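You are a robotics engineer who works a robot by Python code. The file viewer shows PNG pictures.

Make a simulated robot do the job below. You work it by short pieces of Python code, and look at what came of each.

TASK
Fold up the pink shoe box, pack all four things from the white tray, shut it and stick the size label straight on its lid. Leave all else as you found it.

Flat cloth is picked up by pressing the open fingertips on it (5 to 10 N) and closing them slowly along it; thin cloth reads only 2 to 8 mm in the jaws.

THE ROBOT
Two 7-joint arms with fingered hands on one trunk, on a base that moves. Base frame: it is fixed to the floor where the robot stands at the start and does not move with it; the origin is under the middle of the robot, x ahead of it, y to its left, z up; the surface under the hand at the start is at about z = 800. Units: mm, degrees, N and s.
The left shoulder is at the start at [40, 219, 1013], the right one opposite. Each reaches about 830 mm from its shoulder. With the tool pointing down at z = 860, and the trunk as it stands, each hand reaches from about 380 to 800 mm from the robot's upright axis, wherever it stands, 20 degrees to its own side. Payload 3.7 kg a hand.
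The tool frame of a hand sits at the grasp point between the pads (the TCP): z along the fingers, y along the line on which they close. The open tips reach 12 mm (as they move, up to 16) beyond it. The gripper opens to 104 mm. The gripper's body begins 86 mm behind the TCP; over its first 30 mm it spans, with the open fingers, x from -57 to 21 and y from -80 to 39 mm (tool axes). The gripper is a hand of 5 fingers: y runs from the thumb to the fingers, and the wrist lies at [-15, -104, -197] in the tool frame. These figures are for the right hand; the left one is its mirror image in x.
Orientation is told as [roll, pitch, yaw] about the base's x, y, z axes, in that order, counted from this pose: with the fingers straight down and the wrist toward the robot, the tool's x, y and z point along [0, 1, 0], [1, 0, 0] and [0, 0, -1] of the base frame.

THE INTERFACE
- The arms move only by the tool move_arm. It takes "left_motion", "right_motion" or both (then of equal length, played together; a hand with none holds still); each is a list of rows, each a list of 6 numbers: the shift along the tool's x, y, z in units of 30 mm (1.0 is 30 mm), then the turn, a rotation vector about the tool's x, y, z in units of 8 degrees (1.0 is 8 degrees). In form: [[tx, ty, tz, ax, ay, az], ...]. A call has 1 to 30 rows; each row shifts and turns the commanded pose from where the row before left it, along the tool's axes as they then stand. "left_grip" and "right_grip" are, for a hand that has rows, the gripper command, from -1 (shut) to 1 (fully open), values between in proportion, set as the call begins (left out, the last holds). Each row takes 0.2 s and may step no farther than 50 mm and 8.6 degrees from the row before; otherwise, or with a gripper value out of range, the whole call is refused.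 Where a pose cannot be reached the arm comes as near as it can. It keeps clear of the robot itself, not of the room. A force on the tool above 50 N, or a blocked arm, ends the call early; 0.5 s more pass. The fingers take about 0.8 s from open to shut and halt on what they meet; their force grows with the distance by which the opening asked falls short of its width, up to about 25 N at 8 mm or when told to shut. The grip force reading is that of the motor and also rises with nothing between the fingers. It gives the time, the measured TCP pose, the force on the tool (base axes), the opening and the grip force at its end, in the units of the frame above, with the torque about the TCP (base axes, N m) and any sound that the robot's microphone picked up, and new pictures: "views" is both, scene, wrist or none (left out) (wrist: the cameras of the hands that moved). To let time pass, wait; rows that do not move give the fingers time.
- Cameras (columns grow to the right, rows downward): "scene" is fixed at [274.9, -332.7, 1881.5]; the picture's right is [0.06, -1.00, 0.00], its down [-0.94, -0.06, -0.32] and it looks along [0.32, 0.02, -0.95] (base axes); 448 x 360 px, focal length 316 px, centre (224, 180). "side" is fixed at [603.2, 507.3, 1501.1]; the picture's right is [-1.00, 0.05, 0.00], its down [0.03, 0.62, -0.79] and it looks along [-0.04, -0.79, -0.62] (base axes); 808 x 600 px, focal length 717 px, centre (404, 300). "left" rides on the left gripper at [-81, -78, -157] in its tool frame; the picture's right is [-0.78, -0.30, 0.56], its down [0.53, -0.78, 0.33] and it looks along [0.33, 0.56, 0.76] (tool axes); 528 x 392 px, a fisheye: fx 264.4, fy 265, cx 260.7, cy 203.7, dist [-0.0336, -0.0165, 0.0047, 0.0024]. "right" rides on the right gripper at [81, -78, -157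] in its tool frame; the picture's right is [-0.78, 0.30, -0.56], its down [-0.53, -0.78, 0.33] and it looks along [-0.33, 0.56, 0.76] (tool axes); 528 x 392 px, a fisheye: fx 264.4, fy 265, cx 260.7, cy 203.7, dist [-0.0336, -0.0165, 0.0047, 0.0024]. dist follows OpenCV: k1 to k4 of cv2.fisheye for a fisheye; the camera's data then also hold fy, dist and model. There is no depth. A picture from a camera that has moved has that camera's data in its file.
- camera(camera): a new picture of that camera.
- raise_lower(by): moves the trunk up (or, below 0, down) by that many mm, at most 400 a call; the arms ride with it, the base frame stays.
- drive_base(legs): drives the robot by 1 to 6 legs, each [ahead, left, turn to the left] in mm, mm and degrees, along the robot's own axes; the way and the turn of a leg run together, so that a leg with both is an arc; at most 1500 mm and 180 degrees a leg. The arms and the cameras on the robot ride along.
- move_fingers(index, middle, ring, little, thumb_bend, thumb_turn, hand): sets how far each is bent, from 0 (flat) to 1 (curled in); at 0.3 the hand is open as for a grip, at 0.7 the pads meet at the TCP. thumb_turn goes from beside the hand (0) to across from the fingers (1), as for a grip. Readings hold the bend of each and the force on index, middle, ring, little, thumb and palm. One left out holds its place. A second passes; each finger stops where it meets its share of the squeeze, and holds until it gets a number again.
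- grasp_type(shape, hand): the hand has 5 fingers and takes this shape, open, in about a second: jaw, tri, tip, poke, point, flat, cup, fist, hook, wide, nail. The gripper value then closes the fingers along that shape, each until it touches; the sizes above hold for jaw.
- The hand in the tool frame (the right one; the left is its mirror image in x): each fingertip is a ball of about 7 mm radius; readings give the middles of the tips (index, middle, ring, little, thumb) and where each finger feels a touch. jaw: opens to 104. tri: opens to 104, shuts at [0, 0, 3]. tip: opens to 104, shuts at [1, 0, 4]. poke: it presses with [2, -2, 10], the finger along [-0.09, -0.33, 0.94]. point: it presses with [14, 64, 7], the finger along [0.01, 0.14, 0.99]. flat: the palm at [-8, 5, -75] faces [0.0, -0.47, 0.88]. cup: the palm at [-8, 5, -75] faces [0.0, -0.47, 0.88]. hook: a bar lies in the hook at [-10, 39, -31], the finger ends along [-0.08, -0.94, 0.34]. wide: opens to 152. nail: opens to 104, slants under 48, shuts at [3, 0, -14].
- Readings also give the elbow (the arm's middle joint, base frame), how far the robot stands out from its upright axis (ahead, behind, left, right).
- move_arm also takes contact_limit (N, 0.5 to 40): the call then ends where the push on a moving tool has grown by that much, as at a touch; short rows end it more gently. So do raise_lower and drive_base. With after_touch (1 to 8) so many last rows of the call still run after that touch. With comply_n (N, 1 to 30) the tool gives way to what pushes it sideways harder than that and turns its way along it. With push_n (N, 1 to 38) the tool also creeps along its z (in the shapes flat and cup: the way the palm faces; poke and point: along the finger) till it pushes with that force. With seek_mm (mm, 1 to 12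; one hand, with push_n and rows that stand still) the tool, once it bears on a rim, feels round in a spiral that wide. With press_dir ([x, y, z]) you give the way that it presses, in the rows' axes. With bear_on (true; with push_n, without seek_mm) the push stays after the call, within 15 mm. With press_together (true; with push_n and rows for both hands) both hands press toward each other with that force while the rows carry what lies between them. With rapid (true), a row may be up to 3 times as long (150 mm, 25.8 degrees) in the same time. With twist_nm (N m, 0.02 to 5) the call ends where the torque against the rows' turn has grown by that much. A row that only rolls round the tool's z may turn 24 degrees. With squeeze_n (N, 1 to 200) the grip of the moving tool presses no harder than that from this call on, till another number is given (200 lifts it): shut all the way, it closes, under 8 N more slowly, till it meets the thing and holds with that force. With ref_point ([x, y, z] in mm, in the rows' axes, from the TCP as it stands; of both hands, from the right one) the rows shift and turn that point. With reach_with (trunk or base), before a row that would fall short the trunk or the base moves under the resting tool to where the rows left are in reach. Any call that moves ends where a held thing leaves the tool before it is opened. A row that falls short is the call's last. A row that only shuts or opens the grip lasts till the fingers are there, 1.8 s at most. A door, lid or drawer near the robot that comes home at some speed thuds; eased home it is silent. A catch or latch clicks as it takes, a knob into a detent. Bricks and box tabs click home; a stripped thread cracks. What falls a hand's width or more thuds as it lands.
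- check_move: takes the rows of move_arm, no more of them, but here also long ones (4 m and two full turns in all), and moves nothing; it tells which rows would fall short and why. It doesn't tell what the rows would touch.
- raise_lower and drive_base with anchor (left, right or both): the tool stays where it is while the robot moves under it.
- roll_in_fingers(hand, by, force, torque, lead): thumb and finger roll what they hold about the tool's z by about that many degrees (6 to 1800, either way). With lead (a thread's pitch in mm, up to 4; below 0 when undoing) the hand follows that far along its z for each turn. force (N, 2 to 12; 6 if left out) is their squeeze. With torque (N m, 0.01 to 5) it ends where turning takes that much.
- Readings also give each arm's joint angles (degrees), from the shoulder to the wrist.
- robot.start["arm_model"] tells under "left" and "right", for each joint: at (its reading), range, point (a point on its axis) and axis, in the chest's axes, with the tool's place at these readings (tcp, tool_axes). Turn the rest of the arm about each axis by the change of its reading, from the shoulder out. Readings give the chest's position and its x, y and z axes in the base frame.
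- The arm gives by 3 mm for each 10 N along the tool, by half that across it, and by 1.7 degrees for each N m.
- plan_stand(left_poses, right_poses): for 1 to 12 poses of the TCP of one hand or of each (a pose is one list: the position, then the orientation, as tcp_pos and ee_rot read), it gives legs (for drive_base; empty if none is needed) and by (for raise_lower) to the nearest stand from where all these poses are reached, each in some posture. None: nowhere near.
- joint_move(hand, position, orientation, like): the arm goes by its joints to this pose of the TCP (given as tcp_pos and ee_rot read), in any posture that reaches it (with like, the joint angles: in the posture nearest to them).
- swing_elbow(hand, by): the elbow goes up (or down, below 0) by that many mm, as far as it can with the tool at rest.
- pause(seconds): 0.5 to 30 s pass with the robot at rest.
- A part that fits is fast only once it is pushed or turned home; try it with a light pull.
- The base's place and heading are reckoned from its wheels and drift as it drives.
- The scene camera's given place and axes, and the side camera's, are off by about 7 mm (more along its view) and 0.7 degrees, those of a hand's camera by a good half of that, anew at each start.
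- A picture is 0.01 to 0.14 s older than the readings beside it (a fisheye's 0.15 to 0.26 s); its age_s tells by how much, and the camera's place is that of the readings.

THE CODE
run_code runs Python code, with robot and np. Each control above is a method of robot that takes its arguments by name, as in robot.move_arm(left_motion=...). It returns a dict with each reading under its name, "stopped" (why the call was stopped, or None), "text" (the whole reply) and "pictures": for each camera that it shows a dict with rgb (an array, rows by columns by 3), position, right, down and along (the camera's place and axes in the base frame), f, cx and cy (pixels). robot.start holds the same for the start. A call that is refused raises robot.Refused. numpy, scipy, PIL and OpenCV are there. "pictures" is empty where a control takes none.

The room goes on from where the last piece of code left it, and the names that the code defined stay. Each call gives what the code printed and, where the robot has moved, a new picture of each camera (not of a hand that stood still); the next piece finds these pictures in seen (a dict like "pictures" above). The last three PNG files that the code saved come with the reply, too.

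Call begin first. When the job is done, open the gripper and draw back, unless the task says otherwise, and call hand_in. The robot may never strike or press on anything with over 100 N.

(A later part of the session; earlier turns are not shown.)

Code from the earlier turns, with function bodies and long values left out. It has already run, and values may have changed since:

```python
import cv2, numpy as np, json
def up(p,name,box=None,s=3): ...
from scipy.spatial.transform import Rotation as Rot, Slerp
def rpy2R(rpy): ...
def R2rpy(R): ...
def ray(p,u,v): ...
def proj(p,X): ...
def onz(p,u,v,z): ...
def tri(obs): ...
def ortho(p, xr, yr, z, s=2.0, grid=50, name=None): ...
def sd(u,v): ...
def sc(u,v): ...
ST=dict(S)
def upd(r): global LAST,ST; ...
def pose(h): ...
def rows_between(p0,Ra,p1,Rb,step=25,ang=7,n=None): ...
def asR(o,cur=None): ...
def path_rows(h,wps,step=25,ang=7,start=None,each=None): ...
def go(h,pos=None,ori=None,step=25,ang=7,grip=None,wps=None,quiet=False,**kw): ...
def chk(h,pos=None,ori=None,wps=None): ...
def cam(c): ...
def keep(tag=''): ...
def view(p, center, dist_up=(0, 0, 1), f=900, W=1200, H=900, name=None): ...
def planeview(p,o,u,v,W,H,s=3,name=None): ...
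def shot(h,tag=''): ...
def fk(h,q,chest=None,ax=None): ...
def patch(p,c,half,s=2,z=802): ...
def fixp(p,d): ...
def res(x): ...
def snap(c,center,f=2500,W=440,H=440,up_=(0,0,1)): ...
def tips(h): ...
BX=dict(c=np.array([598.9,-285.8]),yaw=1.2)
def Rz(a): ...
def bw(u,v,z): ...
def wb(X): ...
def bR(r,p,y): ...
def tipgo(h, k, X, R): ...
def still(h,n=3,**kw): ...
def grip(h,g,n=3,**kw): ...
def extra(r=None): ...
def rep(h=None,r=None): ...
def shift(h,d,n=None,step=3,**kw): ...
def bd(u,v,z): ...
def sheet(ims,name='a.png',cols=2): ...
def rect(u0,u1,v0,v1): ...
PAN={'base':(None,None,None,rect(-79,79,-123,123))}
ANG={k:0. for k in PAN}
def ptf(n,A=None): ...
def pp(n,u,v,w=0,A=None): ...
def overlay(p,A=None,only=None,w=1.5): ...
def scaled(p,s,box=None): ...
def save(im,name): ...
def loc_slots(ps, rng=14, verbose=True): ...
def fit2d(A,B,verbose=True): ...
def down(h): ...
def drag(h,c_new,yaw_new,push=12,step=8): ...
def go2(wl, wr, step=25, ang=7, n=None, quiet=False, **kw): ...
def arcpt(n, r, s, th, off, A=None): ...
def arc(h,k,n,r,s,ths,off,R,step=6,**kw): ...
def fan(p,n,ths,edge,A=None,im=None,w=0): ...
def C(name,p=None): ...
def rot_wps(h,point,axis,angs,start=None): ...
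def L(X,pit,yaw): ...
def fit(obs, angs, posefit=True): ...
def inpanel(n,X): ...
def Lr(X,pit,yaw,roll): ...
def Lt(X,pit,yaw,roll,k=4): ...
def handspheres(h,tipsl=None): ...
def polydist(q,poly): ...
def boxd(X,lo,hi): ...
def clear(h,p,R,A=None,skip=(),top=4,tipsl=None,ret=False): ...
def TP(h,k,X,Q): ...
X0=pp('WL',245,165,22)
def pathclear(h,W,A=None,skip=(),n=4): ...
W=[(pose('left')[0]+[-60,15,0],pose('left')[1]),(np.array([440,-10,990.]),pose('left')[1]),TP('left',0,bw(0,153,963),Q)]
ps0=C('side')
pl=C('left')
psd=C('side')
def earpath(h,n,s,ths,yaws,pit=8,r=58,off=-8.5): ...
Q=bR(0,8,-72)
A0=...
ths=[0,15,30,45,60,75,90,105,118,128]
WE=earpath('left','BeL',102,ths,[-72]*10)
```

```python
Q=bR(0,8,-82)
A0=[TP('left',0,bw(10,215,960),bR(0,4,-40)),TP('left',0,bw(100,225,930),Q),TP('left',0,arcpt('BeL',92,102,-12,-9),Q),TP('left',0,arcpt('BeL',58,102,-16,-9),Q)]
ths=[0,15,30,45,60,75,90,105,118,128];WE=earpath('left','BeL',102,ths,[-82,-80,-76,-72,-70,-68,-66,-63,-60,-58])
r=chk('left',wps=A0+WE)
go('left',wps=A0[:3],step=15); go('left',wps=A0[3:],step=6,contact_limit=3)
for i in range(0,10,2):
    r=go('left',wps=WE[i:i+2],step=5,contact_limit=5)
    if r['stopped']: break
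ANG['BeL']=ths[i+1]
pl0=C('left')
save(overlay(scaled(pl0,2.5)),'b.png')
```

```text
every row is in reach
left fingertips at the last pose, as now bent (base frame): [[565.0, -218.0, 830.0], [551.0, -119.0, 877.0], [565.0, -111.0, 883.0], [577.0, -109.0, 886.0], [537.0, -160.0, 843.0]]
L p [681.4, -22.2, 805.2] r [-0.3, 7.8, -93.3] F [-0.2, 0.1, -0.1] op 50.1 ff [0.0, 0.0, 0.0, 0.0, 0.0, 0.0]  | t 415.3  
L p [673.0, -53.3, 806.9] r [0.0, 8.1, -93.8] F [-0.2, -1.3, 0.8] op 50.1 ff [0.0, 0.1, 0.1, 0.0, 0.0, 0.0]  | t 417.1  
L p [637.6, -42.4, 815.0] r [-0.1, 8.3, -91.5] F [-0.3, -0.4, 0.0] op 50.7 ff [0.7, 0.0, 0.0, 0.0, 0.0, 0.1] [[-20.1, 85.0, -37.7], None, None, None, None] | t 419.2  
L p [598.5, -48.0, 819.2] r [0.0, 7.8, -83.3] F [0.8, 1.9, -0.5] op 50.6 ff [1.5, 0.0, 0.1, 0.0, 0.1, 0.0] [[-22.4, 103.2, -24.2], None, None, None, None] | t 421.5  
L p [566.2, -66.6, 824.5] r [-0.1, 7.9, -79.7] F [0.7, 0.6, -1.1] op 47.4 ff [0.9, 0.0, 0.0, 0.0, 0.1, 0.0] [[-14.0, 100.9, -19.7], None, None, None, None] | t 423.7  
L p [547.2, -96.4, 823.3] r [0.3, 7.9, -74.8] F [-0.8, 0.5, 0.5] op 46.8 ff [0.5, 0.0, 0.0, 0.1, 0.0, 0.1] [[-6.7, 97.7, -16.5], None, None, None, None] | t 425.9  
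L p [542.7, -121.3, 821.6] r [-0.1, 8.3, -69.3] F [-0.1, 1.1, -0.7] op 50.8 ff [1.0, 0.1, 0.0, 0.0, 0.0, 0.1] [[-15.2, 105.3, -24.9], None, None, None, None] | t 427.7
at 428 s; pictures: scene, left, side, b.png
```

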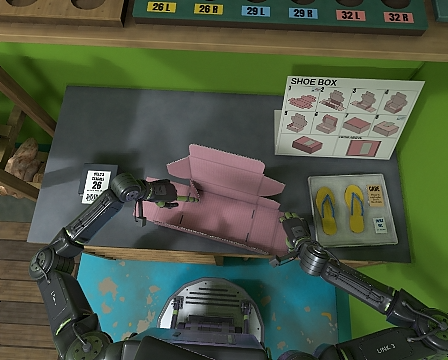

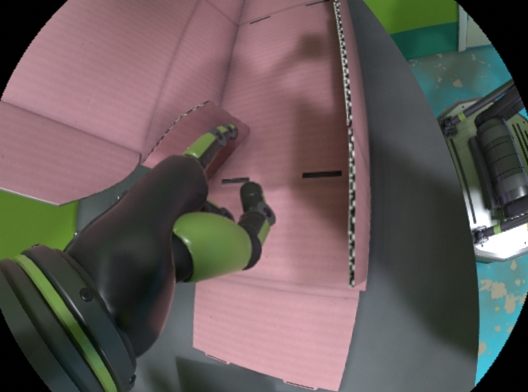

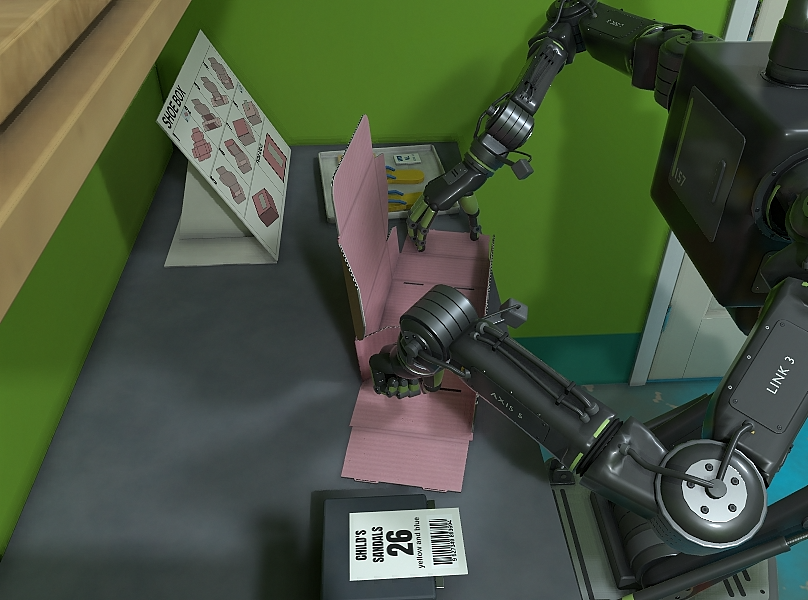

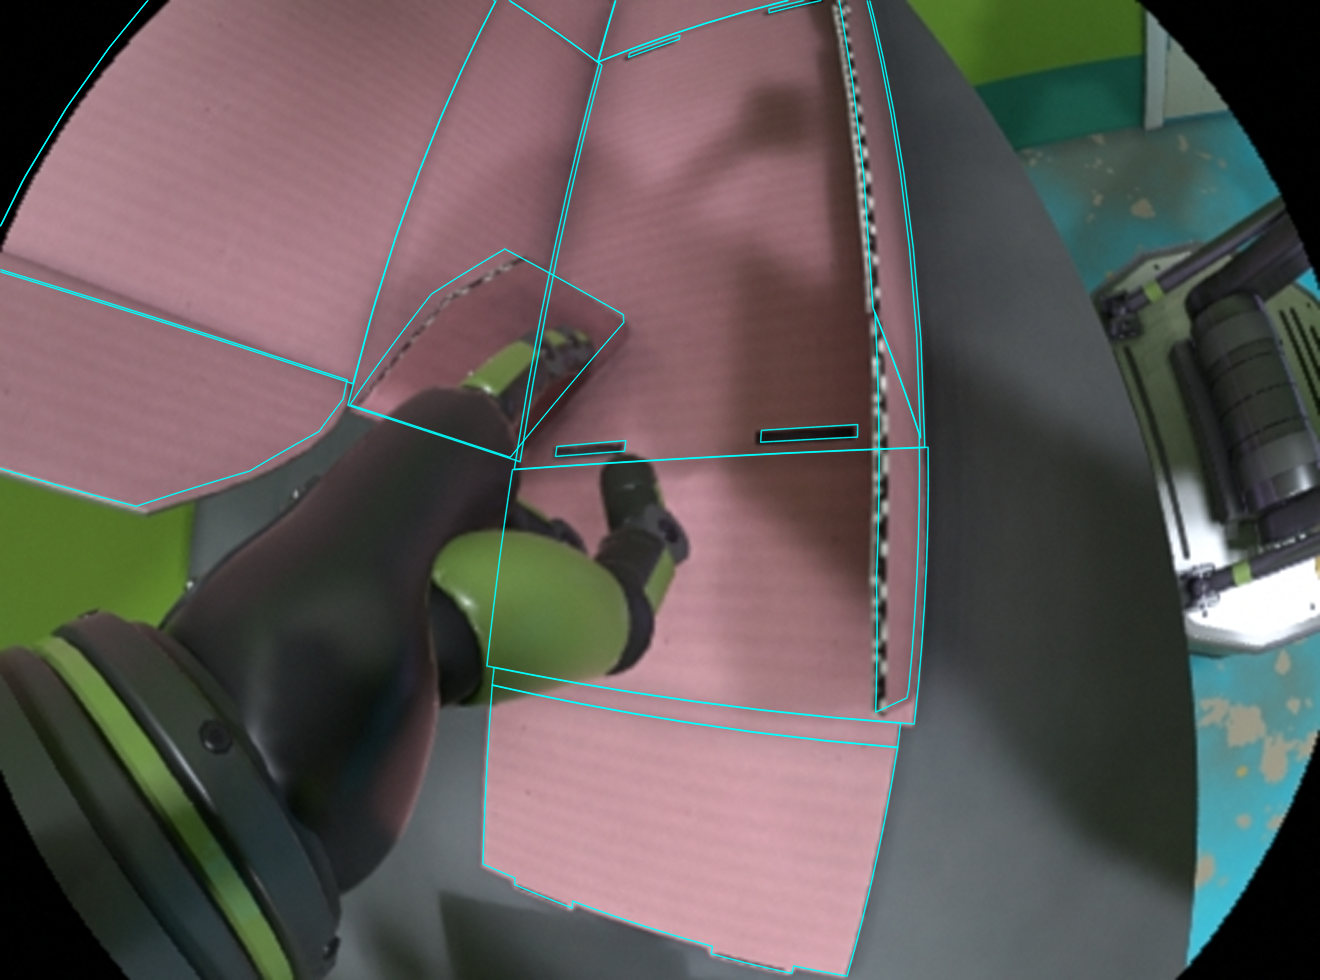

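```python
go('left',wps=earpath('left','BeL',102,[115,100,85],[-60,-62,-64])+[TP('left',0,bw(15,160,850),bR(0,8,-64))],step=6)
pl=C('left');psd=C('side');pr=C('right')
ANG.update(B=83,BeL=90)
save(overlay(scaled(pl,2.5)),'a.png')
```

```text
L p [552.4, -45.5, 837.9] r [0.2, 7.7, -75.3] F [-0.3, -0.2, 0.5] op 51.9 ff [0.1, 0.0, 0.1, 0.1, 0.1, 0.0]  | t 432.0
at 432 s; pictures: scene, left, side, a.png
```

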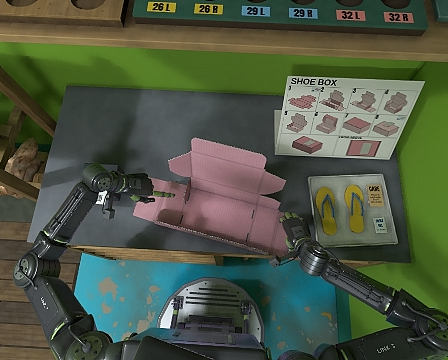

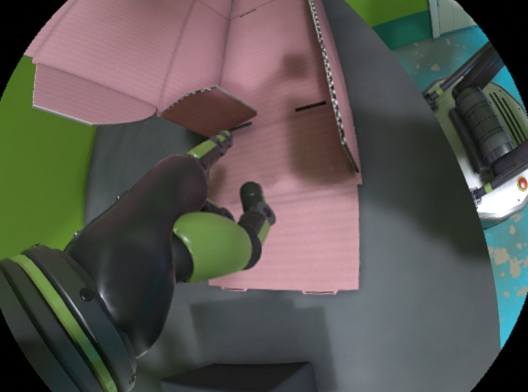

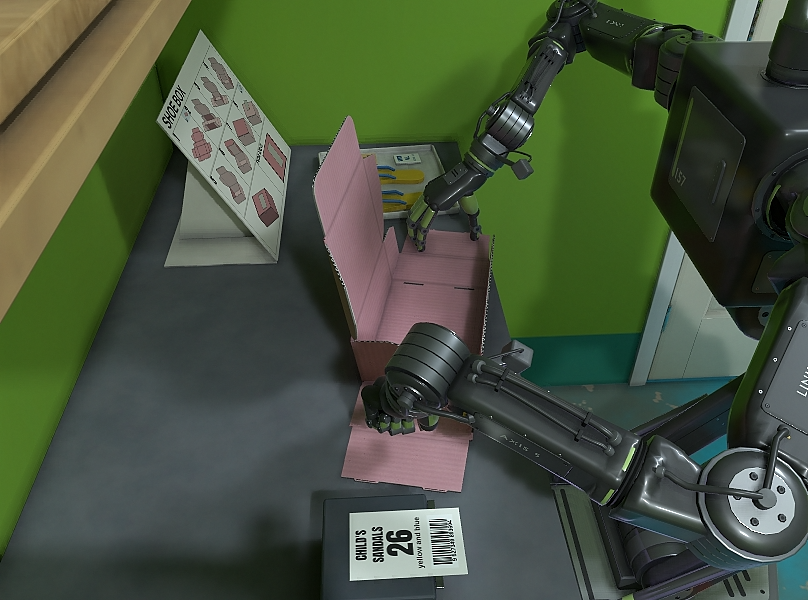

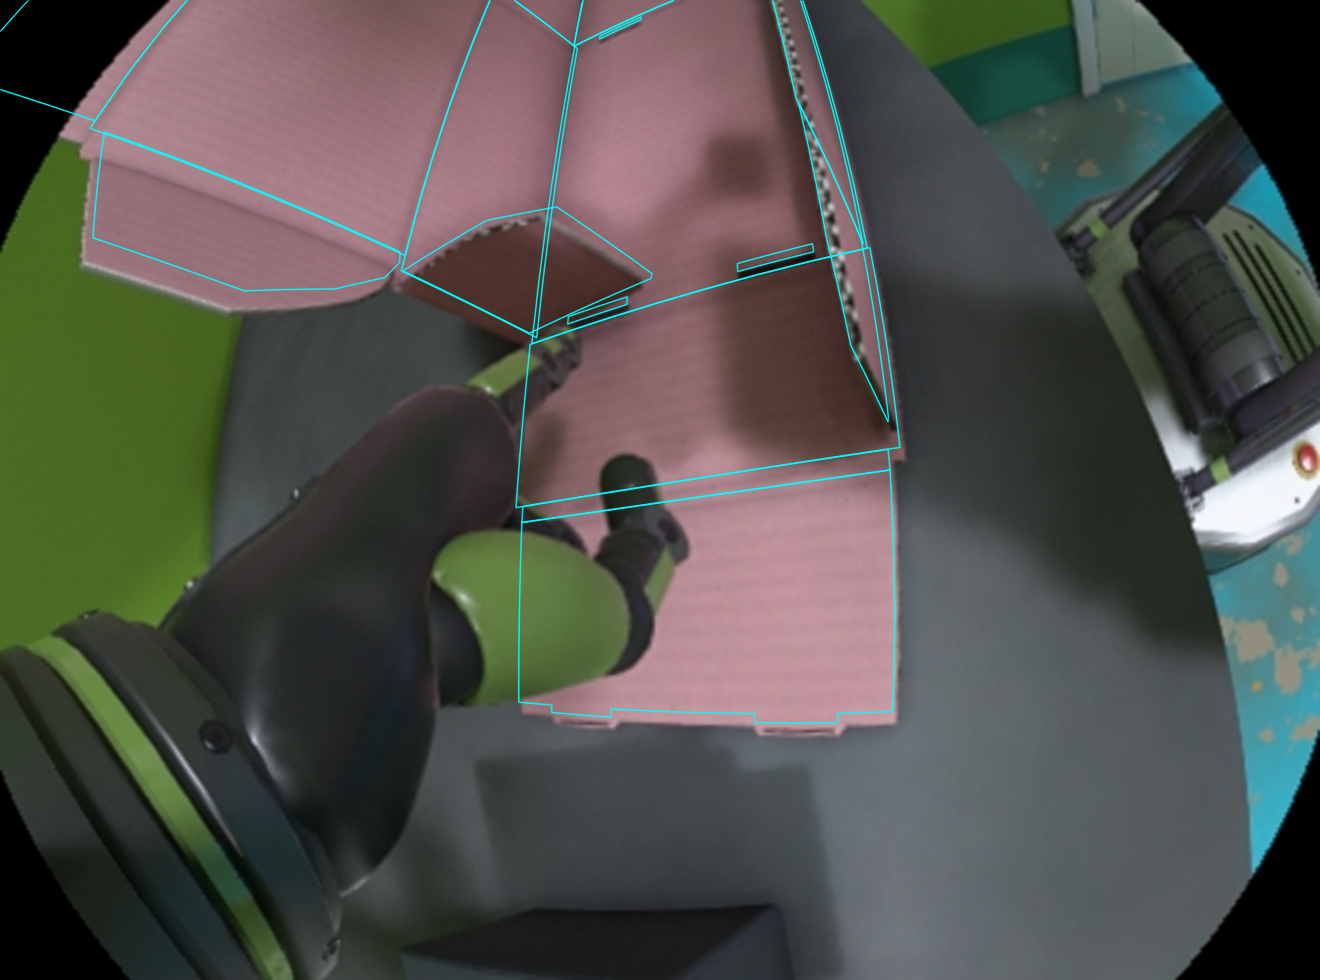

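```python
def pics(*names):
    upd(robot.pause(seconds=0.5))
    return [C(n) for n in names]
ANG.update(B=81,BeL=91,F=88)
Q=bR(0,8,-80)
A0=[TP('left',0,bw(10,220,880),bR(0,8,-70)),TP('left',0,bw(-100,220,880),Q),TP('left',0,arcpt('FeL',92,-101,-12,-9),Q),TP('left',0,arcpt('FeL',57,-101,-13,-9),Q)]
ths=[0,15,30,45,60,75,90,105,118,129];WE=earpath('left','FeL',-101,ths,[-80,-80,-80,-82,-84,-86,-86,-86,-86,-86],r=56)
pathclear('left',A0,n=1)
for t,w in zip(ths,WE):
    A=dict(ANG);A['FeL']=t;print(t,wb(w[0]+w[1]@np.array(ST['left_fingertips'][0])),clear('left',*w,A=A))
r=chk('left',wps=A0+WE)
```

```text
th/disp:38 f2/disp:39 f1/disp:41
--
   f0/FeL:28 f2/disp:29 f1/disp:36
--
   f0/table:15 f3/disp:20 f0/FeL:22
--
   f0/FeL:12 f0/table:15 f0/OL:21
--
0 [-88.3 175.5 823.2] f0/FeL:-1 f0/OL:14 f0/table:16 th/table:25
15 [-73.5 175.8 823.7] f0/FeL:-1 f0/OL:13 f0/table:16 f0/SL:25
30 [-59.1 172.2 824.2] f0/FeL:-1 f0/OL:14 f0/table:17 th/IL:24
45 [-46.2 165.1 824.7] f0/FeL:-0 f0/OL:14 f0/table:17 th/IL:24
60 [-35.5 154.9 825. ] f0/FeL:-1 f0/OL:15 f0/table:18 th/IL:24
75 [-27.9 142.2 825.3] f0/FeL:-1 f0/OL:15 f0/table:18 f0/base:22
90 [-23.8 128.  825.4] f0/FeL:-0 f0/OL:15 f0/base:15 f0/table:18
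105 [-23.5 113.2 825.5] f0/FeL:-0 f0/base:15 f0/OL:17 f0/table:18
118 [-26.4 100.7 825.4] f0/FeL:-1 f0/base:15 f0/table:18 f0/OL:24
129 [-30.9  90.9 825.2] f0/FeL:-0 f0/base:15 f0/table:18 th/OL:24
every row is in reach
left fingertips at the last pose, as now bent (base frame): [[500.0, -205.0, 827.0], [535.0, -111.0, 872.0], [551.0, -111.0, 877.0], [563.0, -114.0, 880.0], [503.0, -140.0, 837.0]]
at 432 s; pictures: scene, side
```

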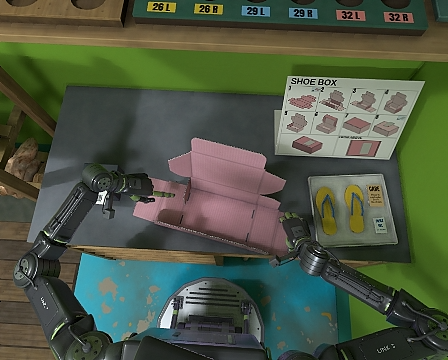

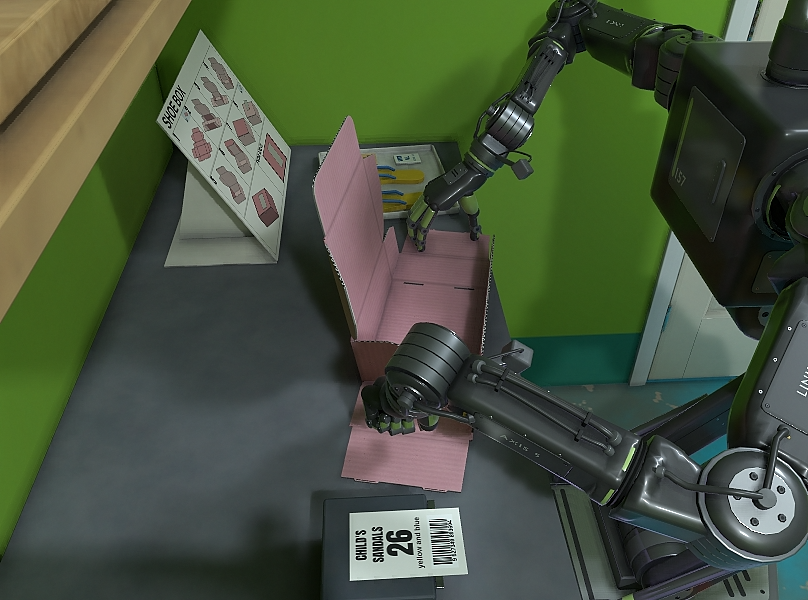

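```python
A0=[TP('left',0,bw(10,185,905),bR(0,8,-70)),TP('left',0,bw(-104,177,905),Q),TP('left',0,arcpt('FeL',57,-101,-14,-9),Q)]
pathclear('left',A0,n=2)
go('left',wps=A0[:2],step=15); go('left',wps=A0[2:],step=6,contact_limit=3)
for i in range(0,10,2):
    r=go('left',wps=WE[i:i+2],step=5,contact_limit=5)
    if r['stopped']: break
ANG['FeL']=ths[i+1]
pl0,=pics('left')
save(overlay(scaled(pl0,2.5)),'b.png')
if not r['stopped']:
    go('left',wps=earpath('left','FeL',-101,[115,100,85],[-86]*3,r=56)+[TP('left',0,bw(-20,160,850),bR(0,8,-80))],step=6)
    pl,psd=pics('left','side');ANG['FeL']=90
    save(overlay(scaled(pl,2.5)),'a.png')
```

```text
f0/BeL:47 f0/WL:63 f0/OL:67
   f0/WL:63 f0/BeL:65 th/disp:80
--
   f0/FeL:39 th/FeL:63 f0/F:66
   f0/FeL:30 f0/F:58 th/FeL:72
--
   f0/FeL:13 f1/FeL:42 f0/F:51
   f0/FeL:13 f0/table:15 f0/OL:22
--
L p [462.6, -6.0, 894.4] r [-0.2, 8.2, -91.7] F [0.6, 0.2, -0.2] op 51.9 ff [0.0, 0.0, 0.1, 0.1, 0.0, 0.0]  | t 435.0  
L p [462.0, -11.0, 808.0] r [-0.3, 8.1, -91.7] F [-0.7, 0.1, -0.2] op 51.9 ff [0.1, 0.0, 0.1, 0.1, 0.0, 0.1]  | t 438.8  
L p [492.3, -15.7, 814.9] r [0.5, 8.1, -91.6] F [-0.8, 0.2, -0.5] op 54.0 ff [0.7, 0.0, 0.1, 0.1, 0.0, 0.0] [[-8.9, 103.2, -29.5], None, None, None, None] | t 441.2  
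L p [517.4, -31.0, 812.1] r [-0.2, 7.5, -93.5] F [0.0, 1.4, -0.6] op 52.8 ff [0.6, 0.0, 0.0, 0.0, 0.0, 0.0] [[-13.2, 106.5, -29.0], None, None, None, None] | t 443.4  
L p [539.8, -56.5, 813.2] r [0.0, 8.2, -97.2] F [-0.3, 1.1, -0.7] op 53.7 ff [0.8, 0.1, 0.1, 0.1, 0.1, 0.1] [[-0.5, 105.6, -28.5], None, None, None, None] | t 445.6  
L p [537.9, -87.9, 812.3] r [0.1, 8.1, -97.6] F [0.2, 0.6, 0.7] op 45.9 ff [1.0, 0.1, 0.0, 0.1, 0.0, 0.0] [[-19.7, 98.6, -17.7], None, None, None, None] | t 447.5  
L p [526.6, -107.1, 813.1] r [-0.4, 8.0, -97.5] F [1.0, -0.2, 1.2] op 56.0 ff [0.9, 0.0, 0.0, 0.0, 0.0, 0.0] [[-11.2, 107.3, -31.3], None, None, None, None] | t 449.3  
L p [547.4, -35.9, 833.7] r [0.2, 8.0, -91.7] F [-0.3, 1.0, 0.0] op 50.9 ff [0.1, 0.1, 0.0, 0.0, 0.0, 0.0]  | t 454.3
at 455 s; pictures: scene, left, side, b.png, a.png
```

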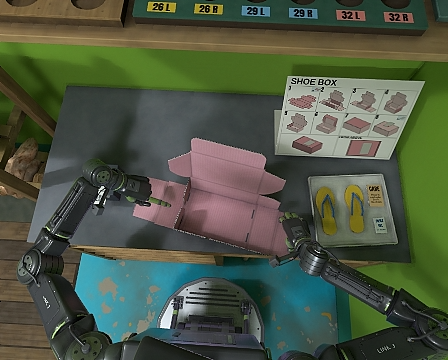

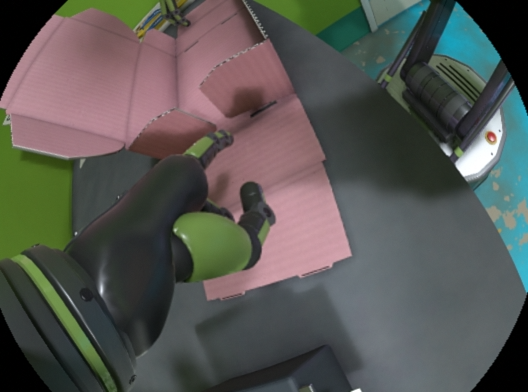

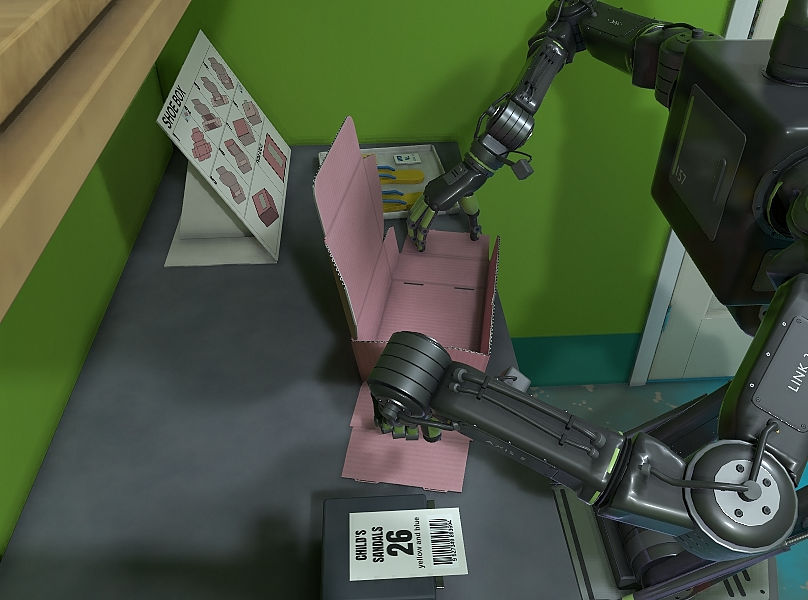

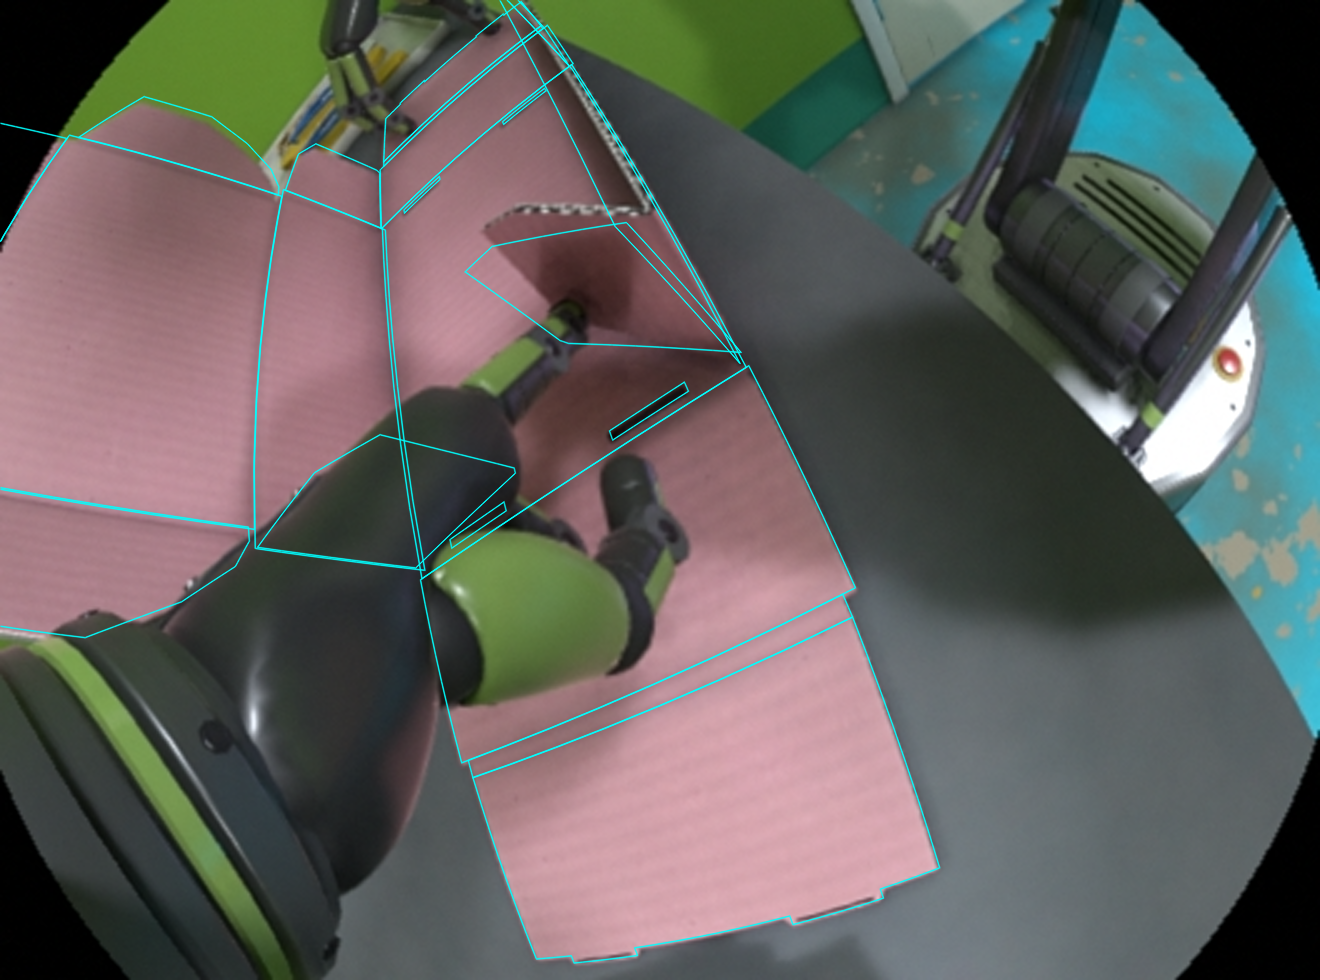

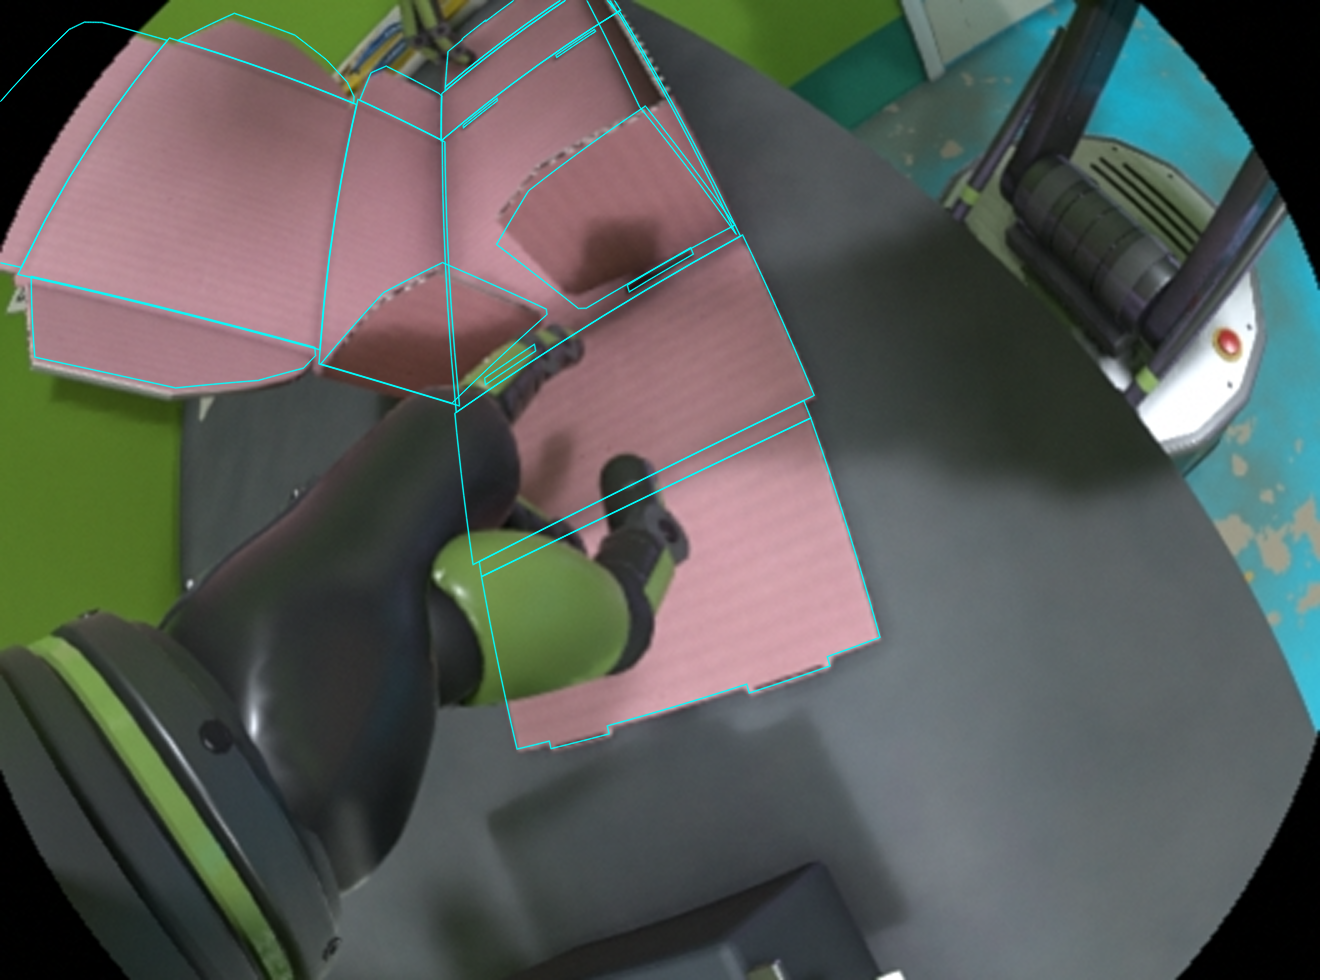

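```python
ANG.update(F=80,FeL=92)
go('left',wps=[TP('left',0,bw(-20,175,960),bR(0,5,-70)),(np.array([470,-120,980.]),rpy2R([0,0,-20]))],step=20)
upd(robot.grasp_type(shape='jaw',hand='left')); grip('left',-0.2)
shift('right',[0,0,60],step=10); go('right',[480,-600,960],rpy2R([0,0,20]))
pl,psd,pr=pics('left','side','right')
loc_slots([psd,pl,pr])
save(overlay(scaled(pl,2.5)),'a.png')
R=bR(0,-8,0)
X=pp('F',-79-36,20,0);print(X)
W=[(X+R@[0,0,-80],R),(X,R)]
pathclear('left',W,n=2);r=chk('left',wps=W+[(np.array([475,-252,838.]),rpy2R([0,-3,1]))])
```

```text
L p [470.7, -119.6, 983.0] r [-0.1, -0.2, -19.9] F [0.0, -0.4, -0.2] op 50.9 ff [0.1, 0.0, 0.0, 0.1, 0.0, 0.0]  | t 458.4  
R p [481.0, -602.3, 956.1] r [0.2, 0.2, 20.0] F [0.0, -0.4, -0.2] op 84.4 ff [0.0, 0.1, 0.0, 0.0, 0.0, 0.0]  | t 464.7  
box [ 513.6 -299.4] -11.14 n 6 res [1.2 1.5 1.2 2.4 0.6 0.9]
[ 433.8 -263.3  837. ]
   f1/FeL:59 th/F:60 f2/FeL:61
   f0/F:35 th/F:36 f1/F:36
--
   th/F:18 f0/F:19 f1/F:20
   f0/F:17 f1/F:19 f2/F:20
--
every row is in reach
left fingertips at the last pose, as now bent (base frame): [[501.0, -256.0, 837.0], [502.0, -238.0, 837.0], [502.0, -222.0, 841.0], [502.0, -206.0, 853.0], [445.0, -251.0, 835.0]]
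at 465 s; pictures: scene, right, left, side, a.png
```

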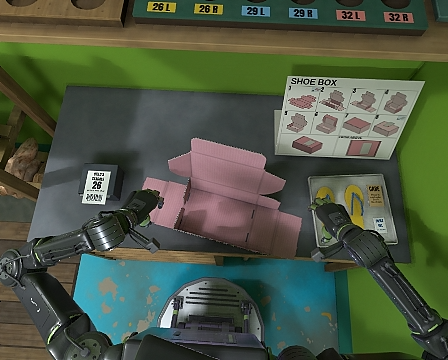

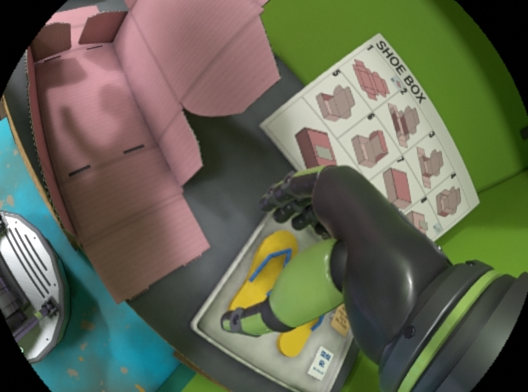

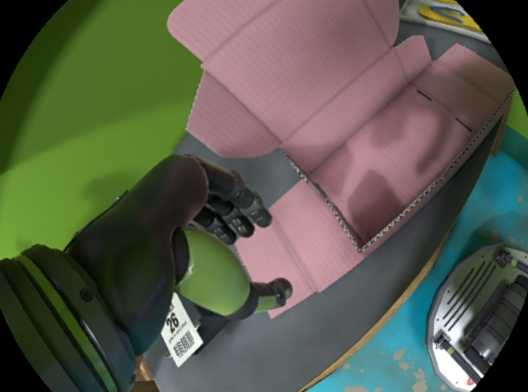

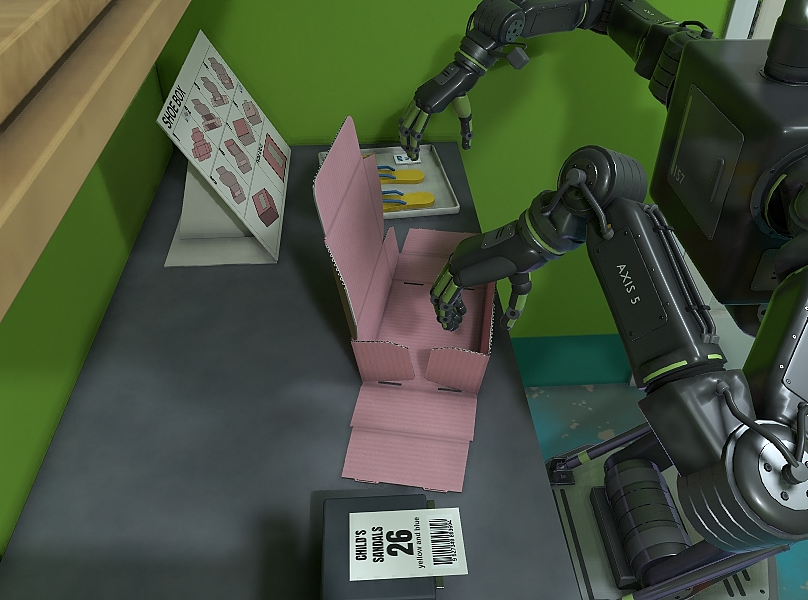

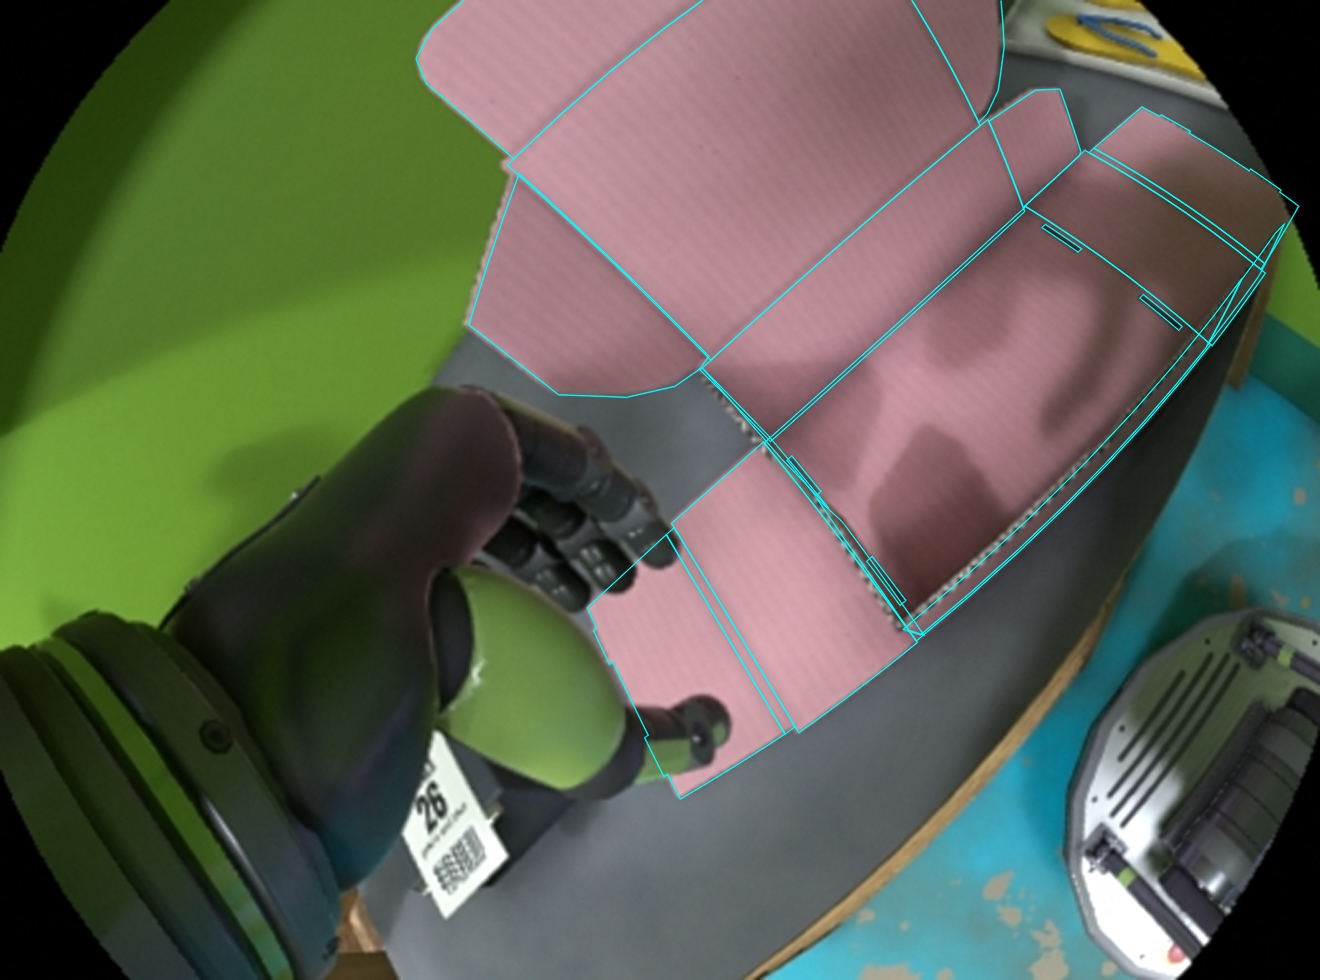

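```python
R=bR(0,-8,0);X=pp('F',-79-38,20,2.5)
go('left',wps=[(X+R@[0,0,-90],R),(X,R)],step=15)
grip('left',-1,n=6,squeeze_n=14); rep('left')
def movebox(h,c_new,yaw_new,dz=0,step=6):
    p,R=pose(h); W=[]
    for t in np.linspace(0,1,5)[1:]:
        d=Rz((yaw_new-BX['yaw'])*t);c=BX['c']+(np.array(c_new)-BX['c'])*t
        W.append((np.array([*c,dz])+d@(p-np.array([*BX['c'],0])),d@R))
    r=go(h,wps=W,step=step,ang=1.5)
    BX['c']=np.array(c_new,float);BX['yaw']=yaw_new
movebox('left',(555,-275),1.0,dz=1)
grip('left',-0.3,n=4)
pl,psd,pr=pics('left','side','right')
loc_slots([psd,pl,pr])
save(overlay(scaled(pr,2.5)),'a.png')
```

```text
L p [436.3, -261.5, 840.4] r [-0.2, -8.1, -11.2] F [0.5, 0.0, -0.7] op 40.5 ff [0.1, 0.0, 0.1, 0.1, 0.1, 0.0]  | t 469.1  
L p [436.7, -261.0, 840.8] r [-0.2, -8.1, -11.2] F [0.4, -0.5, -0.2] op 0.0 ff [7.9, 2.4, 2.4, 0.3, 12.8, 0.0] [[-5.0, 2.2, 3.5], [11.5, 1.8, 2.8], [27.2, -0.7, 0.9], None, [0.6, -0.4, 2.9]] | t 472.5  
L p [469.7, -252.2, 842.0] r [-0.1, -7.9, 1.1] F [-0.1, 0.3, -0.3] op 0.0 ff [8.2, 2.3, 2.3, 0.2, 13.2, 0.0] [[-4.8, 2.2, 3.8], [11.1, 1.1, 3.4], [26.1, -1.2, -0.2], [41.7, -2.6, -13.4], [0.6, -0.9, 3.5]] | t 475.3  
too few []
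at 478 s; pictures: scene, left, side, a.png
```

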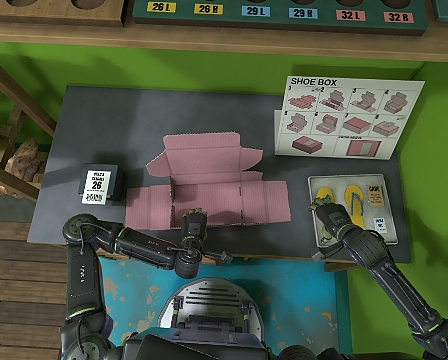

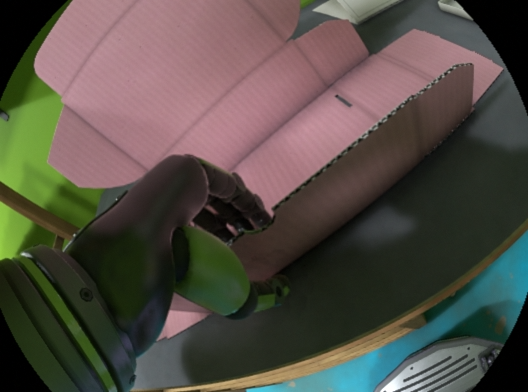

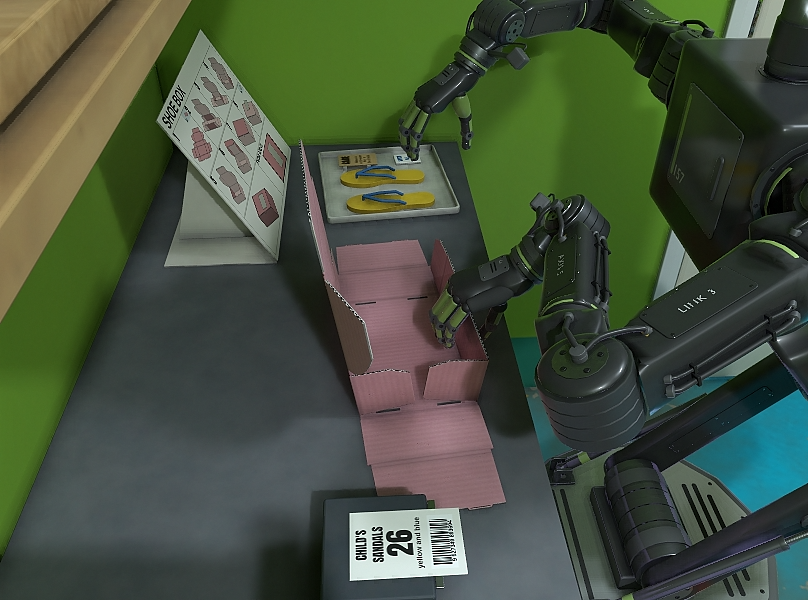

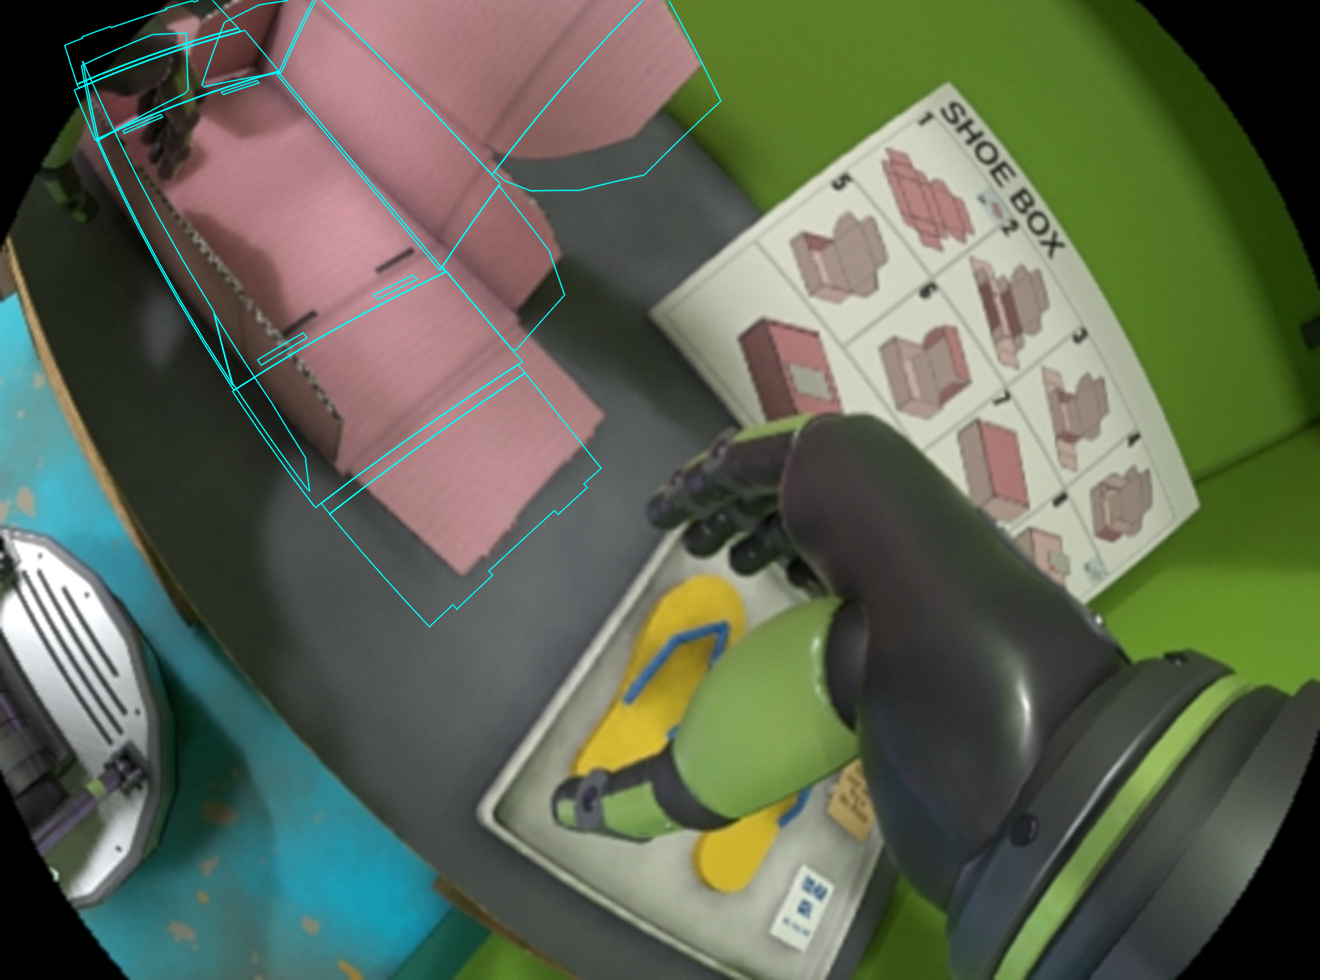

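```python
a=scaled(psd,1);c=scaled(pr,2.5)
fit([(c,'base',(42,-116.9),(395,261)),(c,'IR',(73.5,-284),(604,415)),(c,'IR',(-73.5,-284),(464,575)),(a,'IL',(-73.5,284),(506,502)),(a,'base',(42,116.9),(388,410)),(a,'base',(-42,116.9),(449,403)),(a,'base',(42,-116.9),(366,302)),(c,'WR',(279,-180.5),(699,67)),(c,'FeR',(-139,-194.5),(341,420),0)],['B','F'])
grip('left',-1,n=6,squeeze_n=14); rep('left')
movebox('left',(555,-277),-1.0,dz=0)
grip('left',-0.3,n=4)
pl,psd,pr=pics('left','side','right')
loc_slots([psd,pl,pr])
save(overlay(scaled(pr,2.5)),'a.png')
```

```text
box [ 553.8 -262.8] 7.42 {'B': 82.8, 'F': 83.6} res [0.8 1.5 2.2 0.6 1.  0.4 2.8 1.2 0.4]
L p [469.8, -252.2, 842.1] r [0.0, -8.0, 1.0] F [1.0, -0.4, 0.0] op 0.0 ff [8.8, 1.9, 2.0, 0.0, 12.4, 0.0] [[-4.7, -0.3, 4.1], [10.6, -1.8, 1.9], [27.4, -3.8, -0.3], None, [0.5, -4.3, 3.5]] | t 480.5  
L p [473.5, -256.4, 841.3] r [-0.1, -8.1, -7.4] F [0.3, -0.6, 0.0] op 0.0 ff [11.3, 1.2, 0.6, 0.1, 13.1, 0.0] [[-8.0, 1.1, 3.1], [10.2, -2.6, 2.1], [27.4, -6.5, -0.5], None, [-0.6, -3.7, 3.1]] | t 482.4  
box [ 552.4 -274. ] 2.97 n 5 res [0.9 1.3 0.7 0.7 0.7]
at 485 s; pictures: scene, left, side, a.png
```

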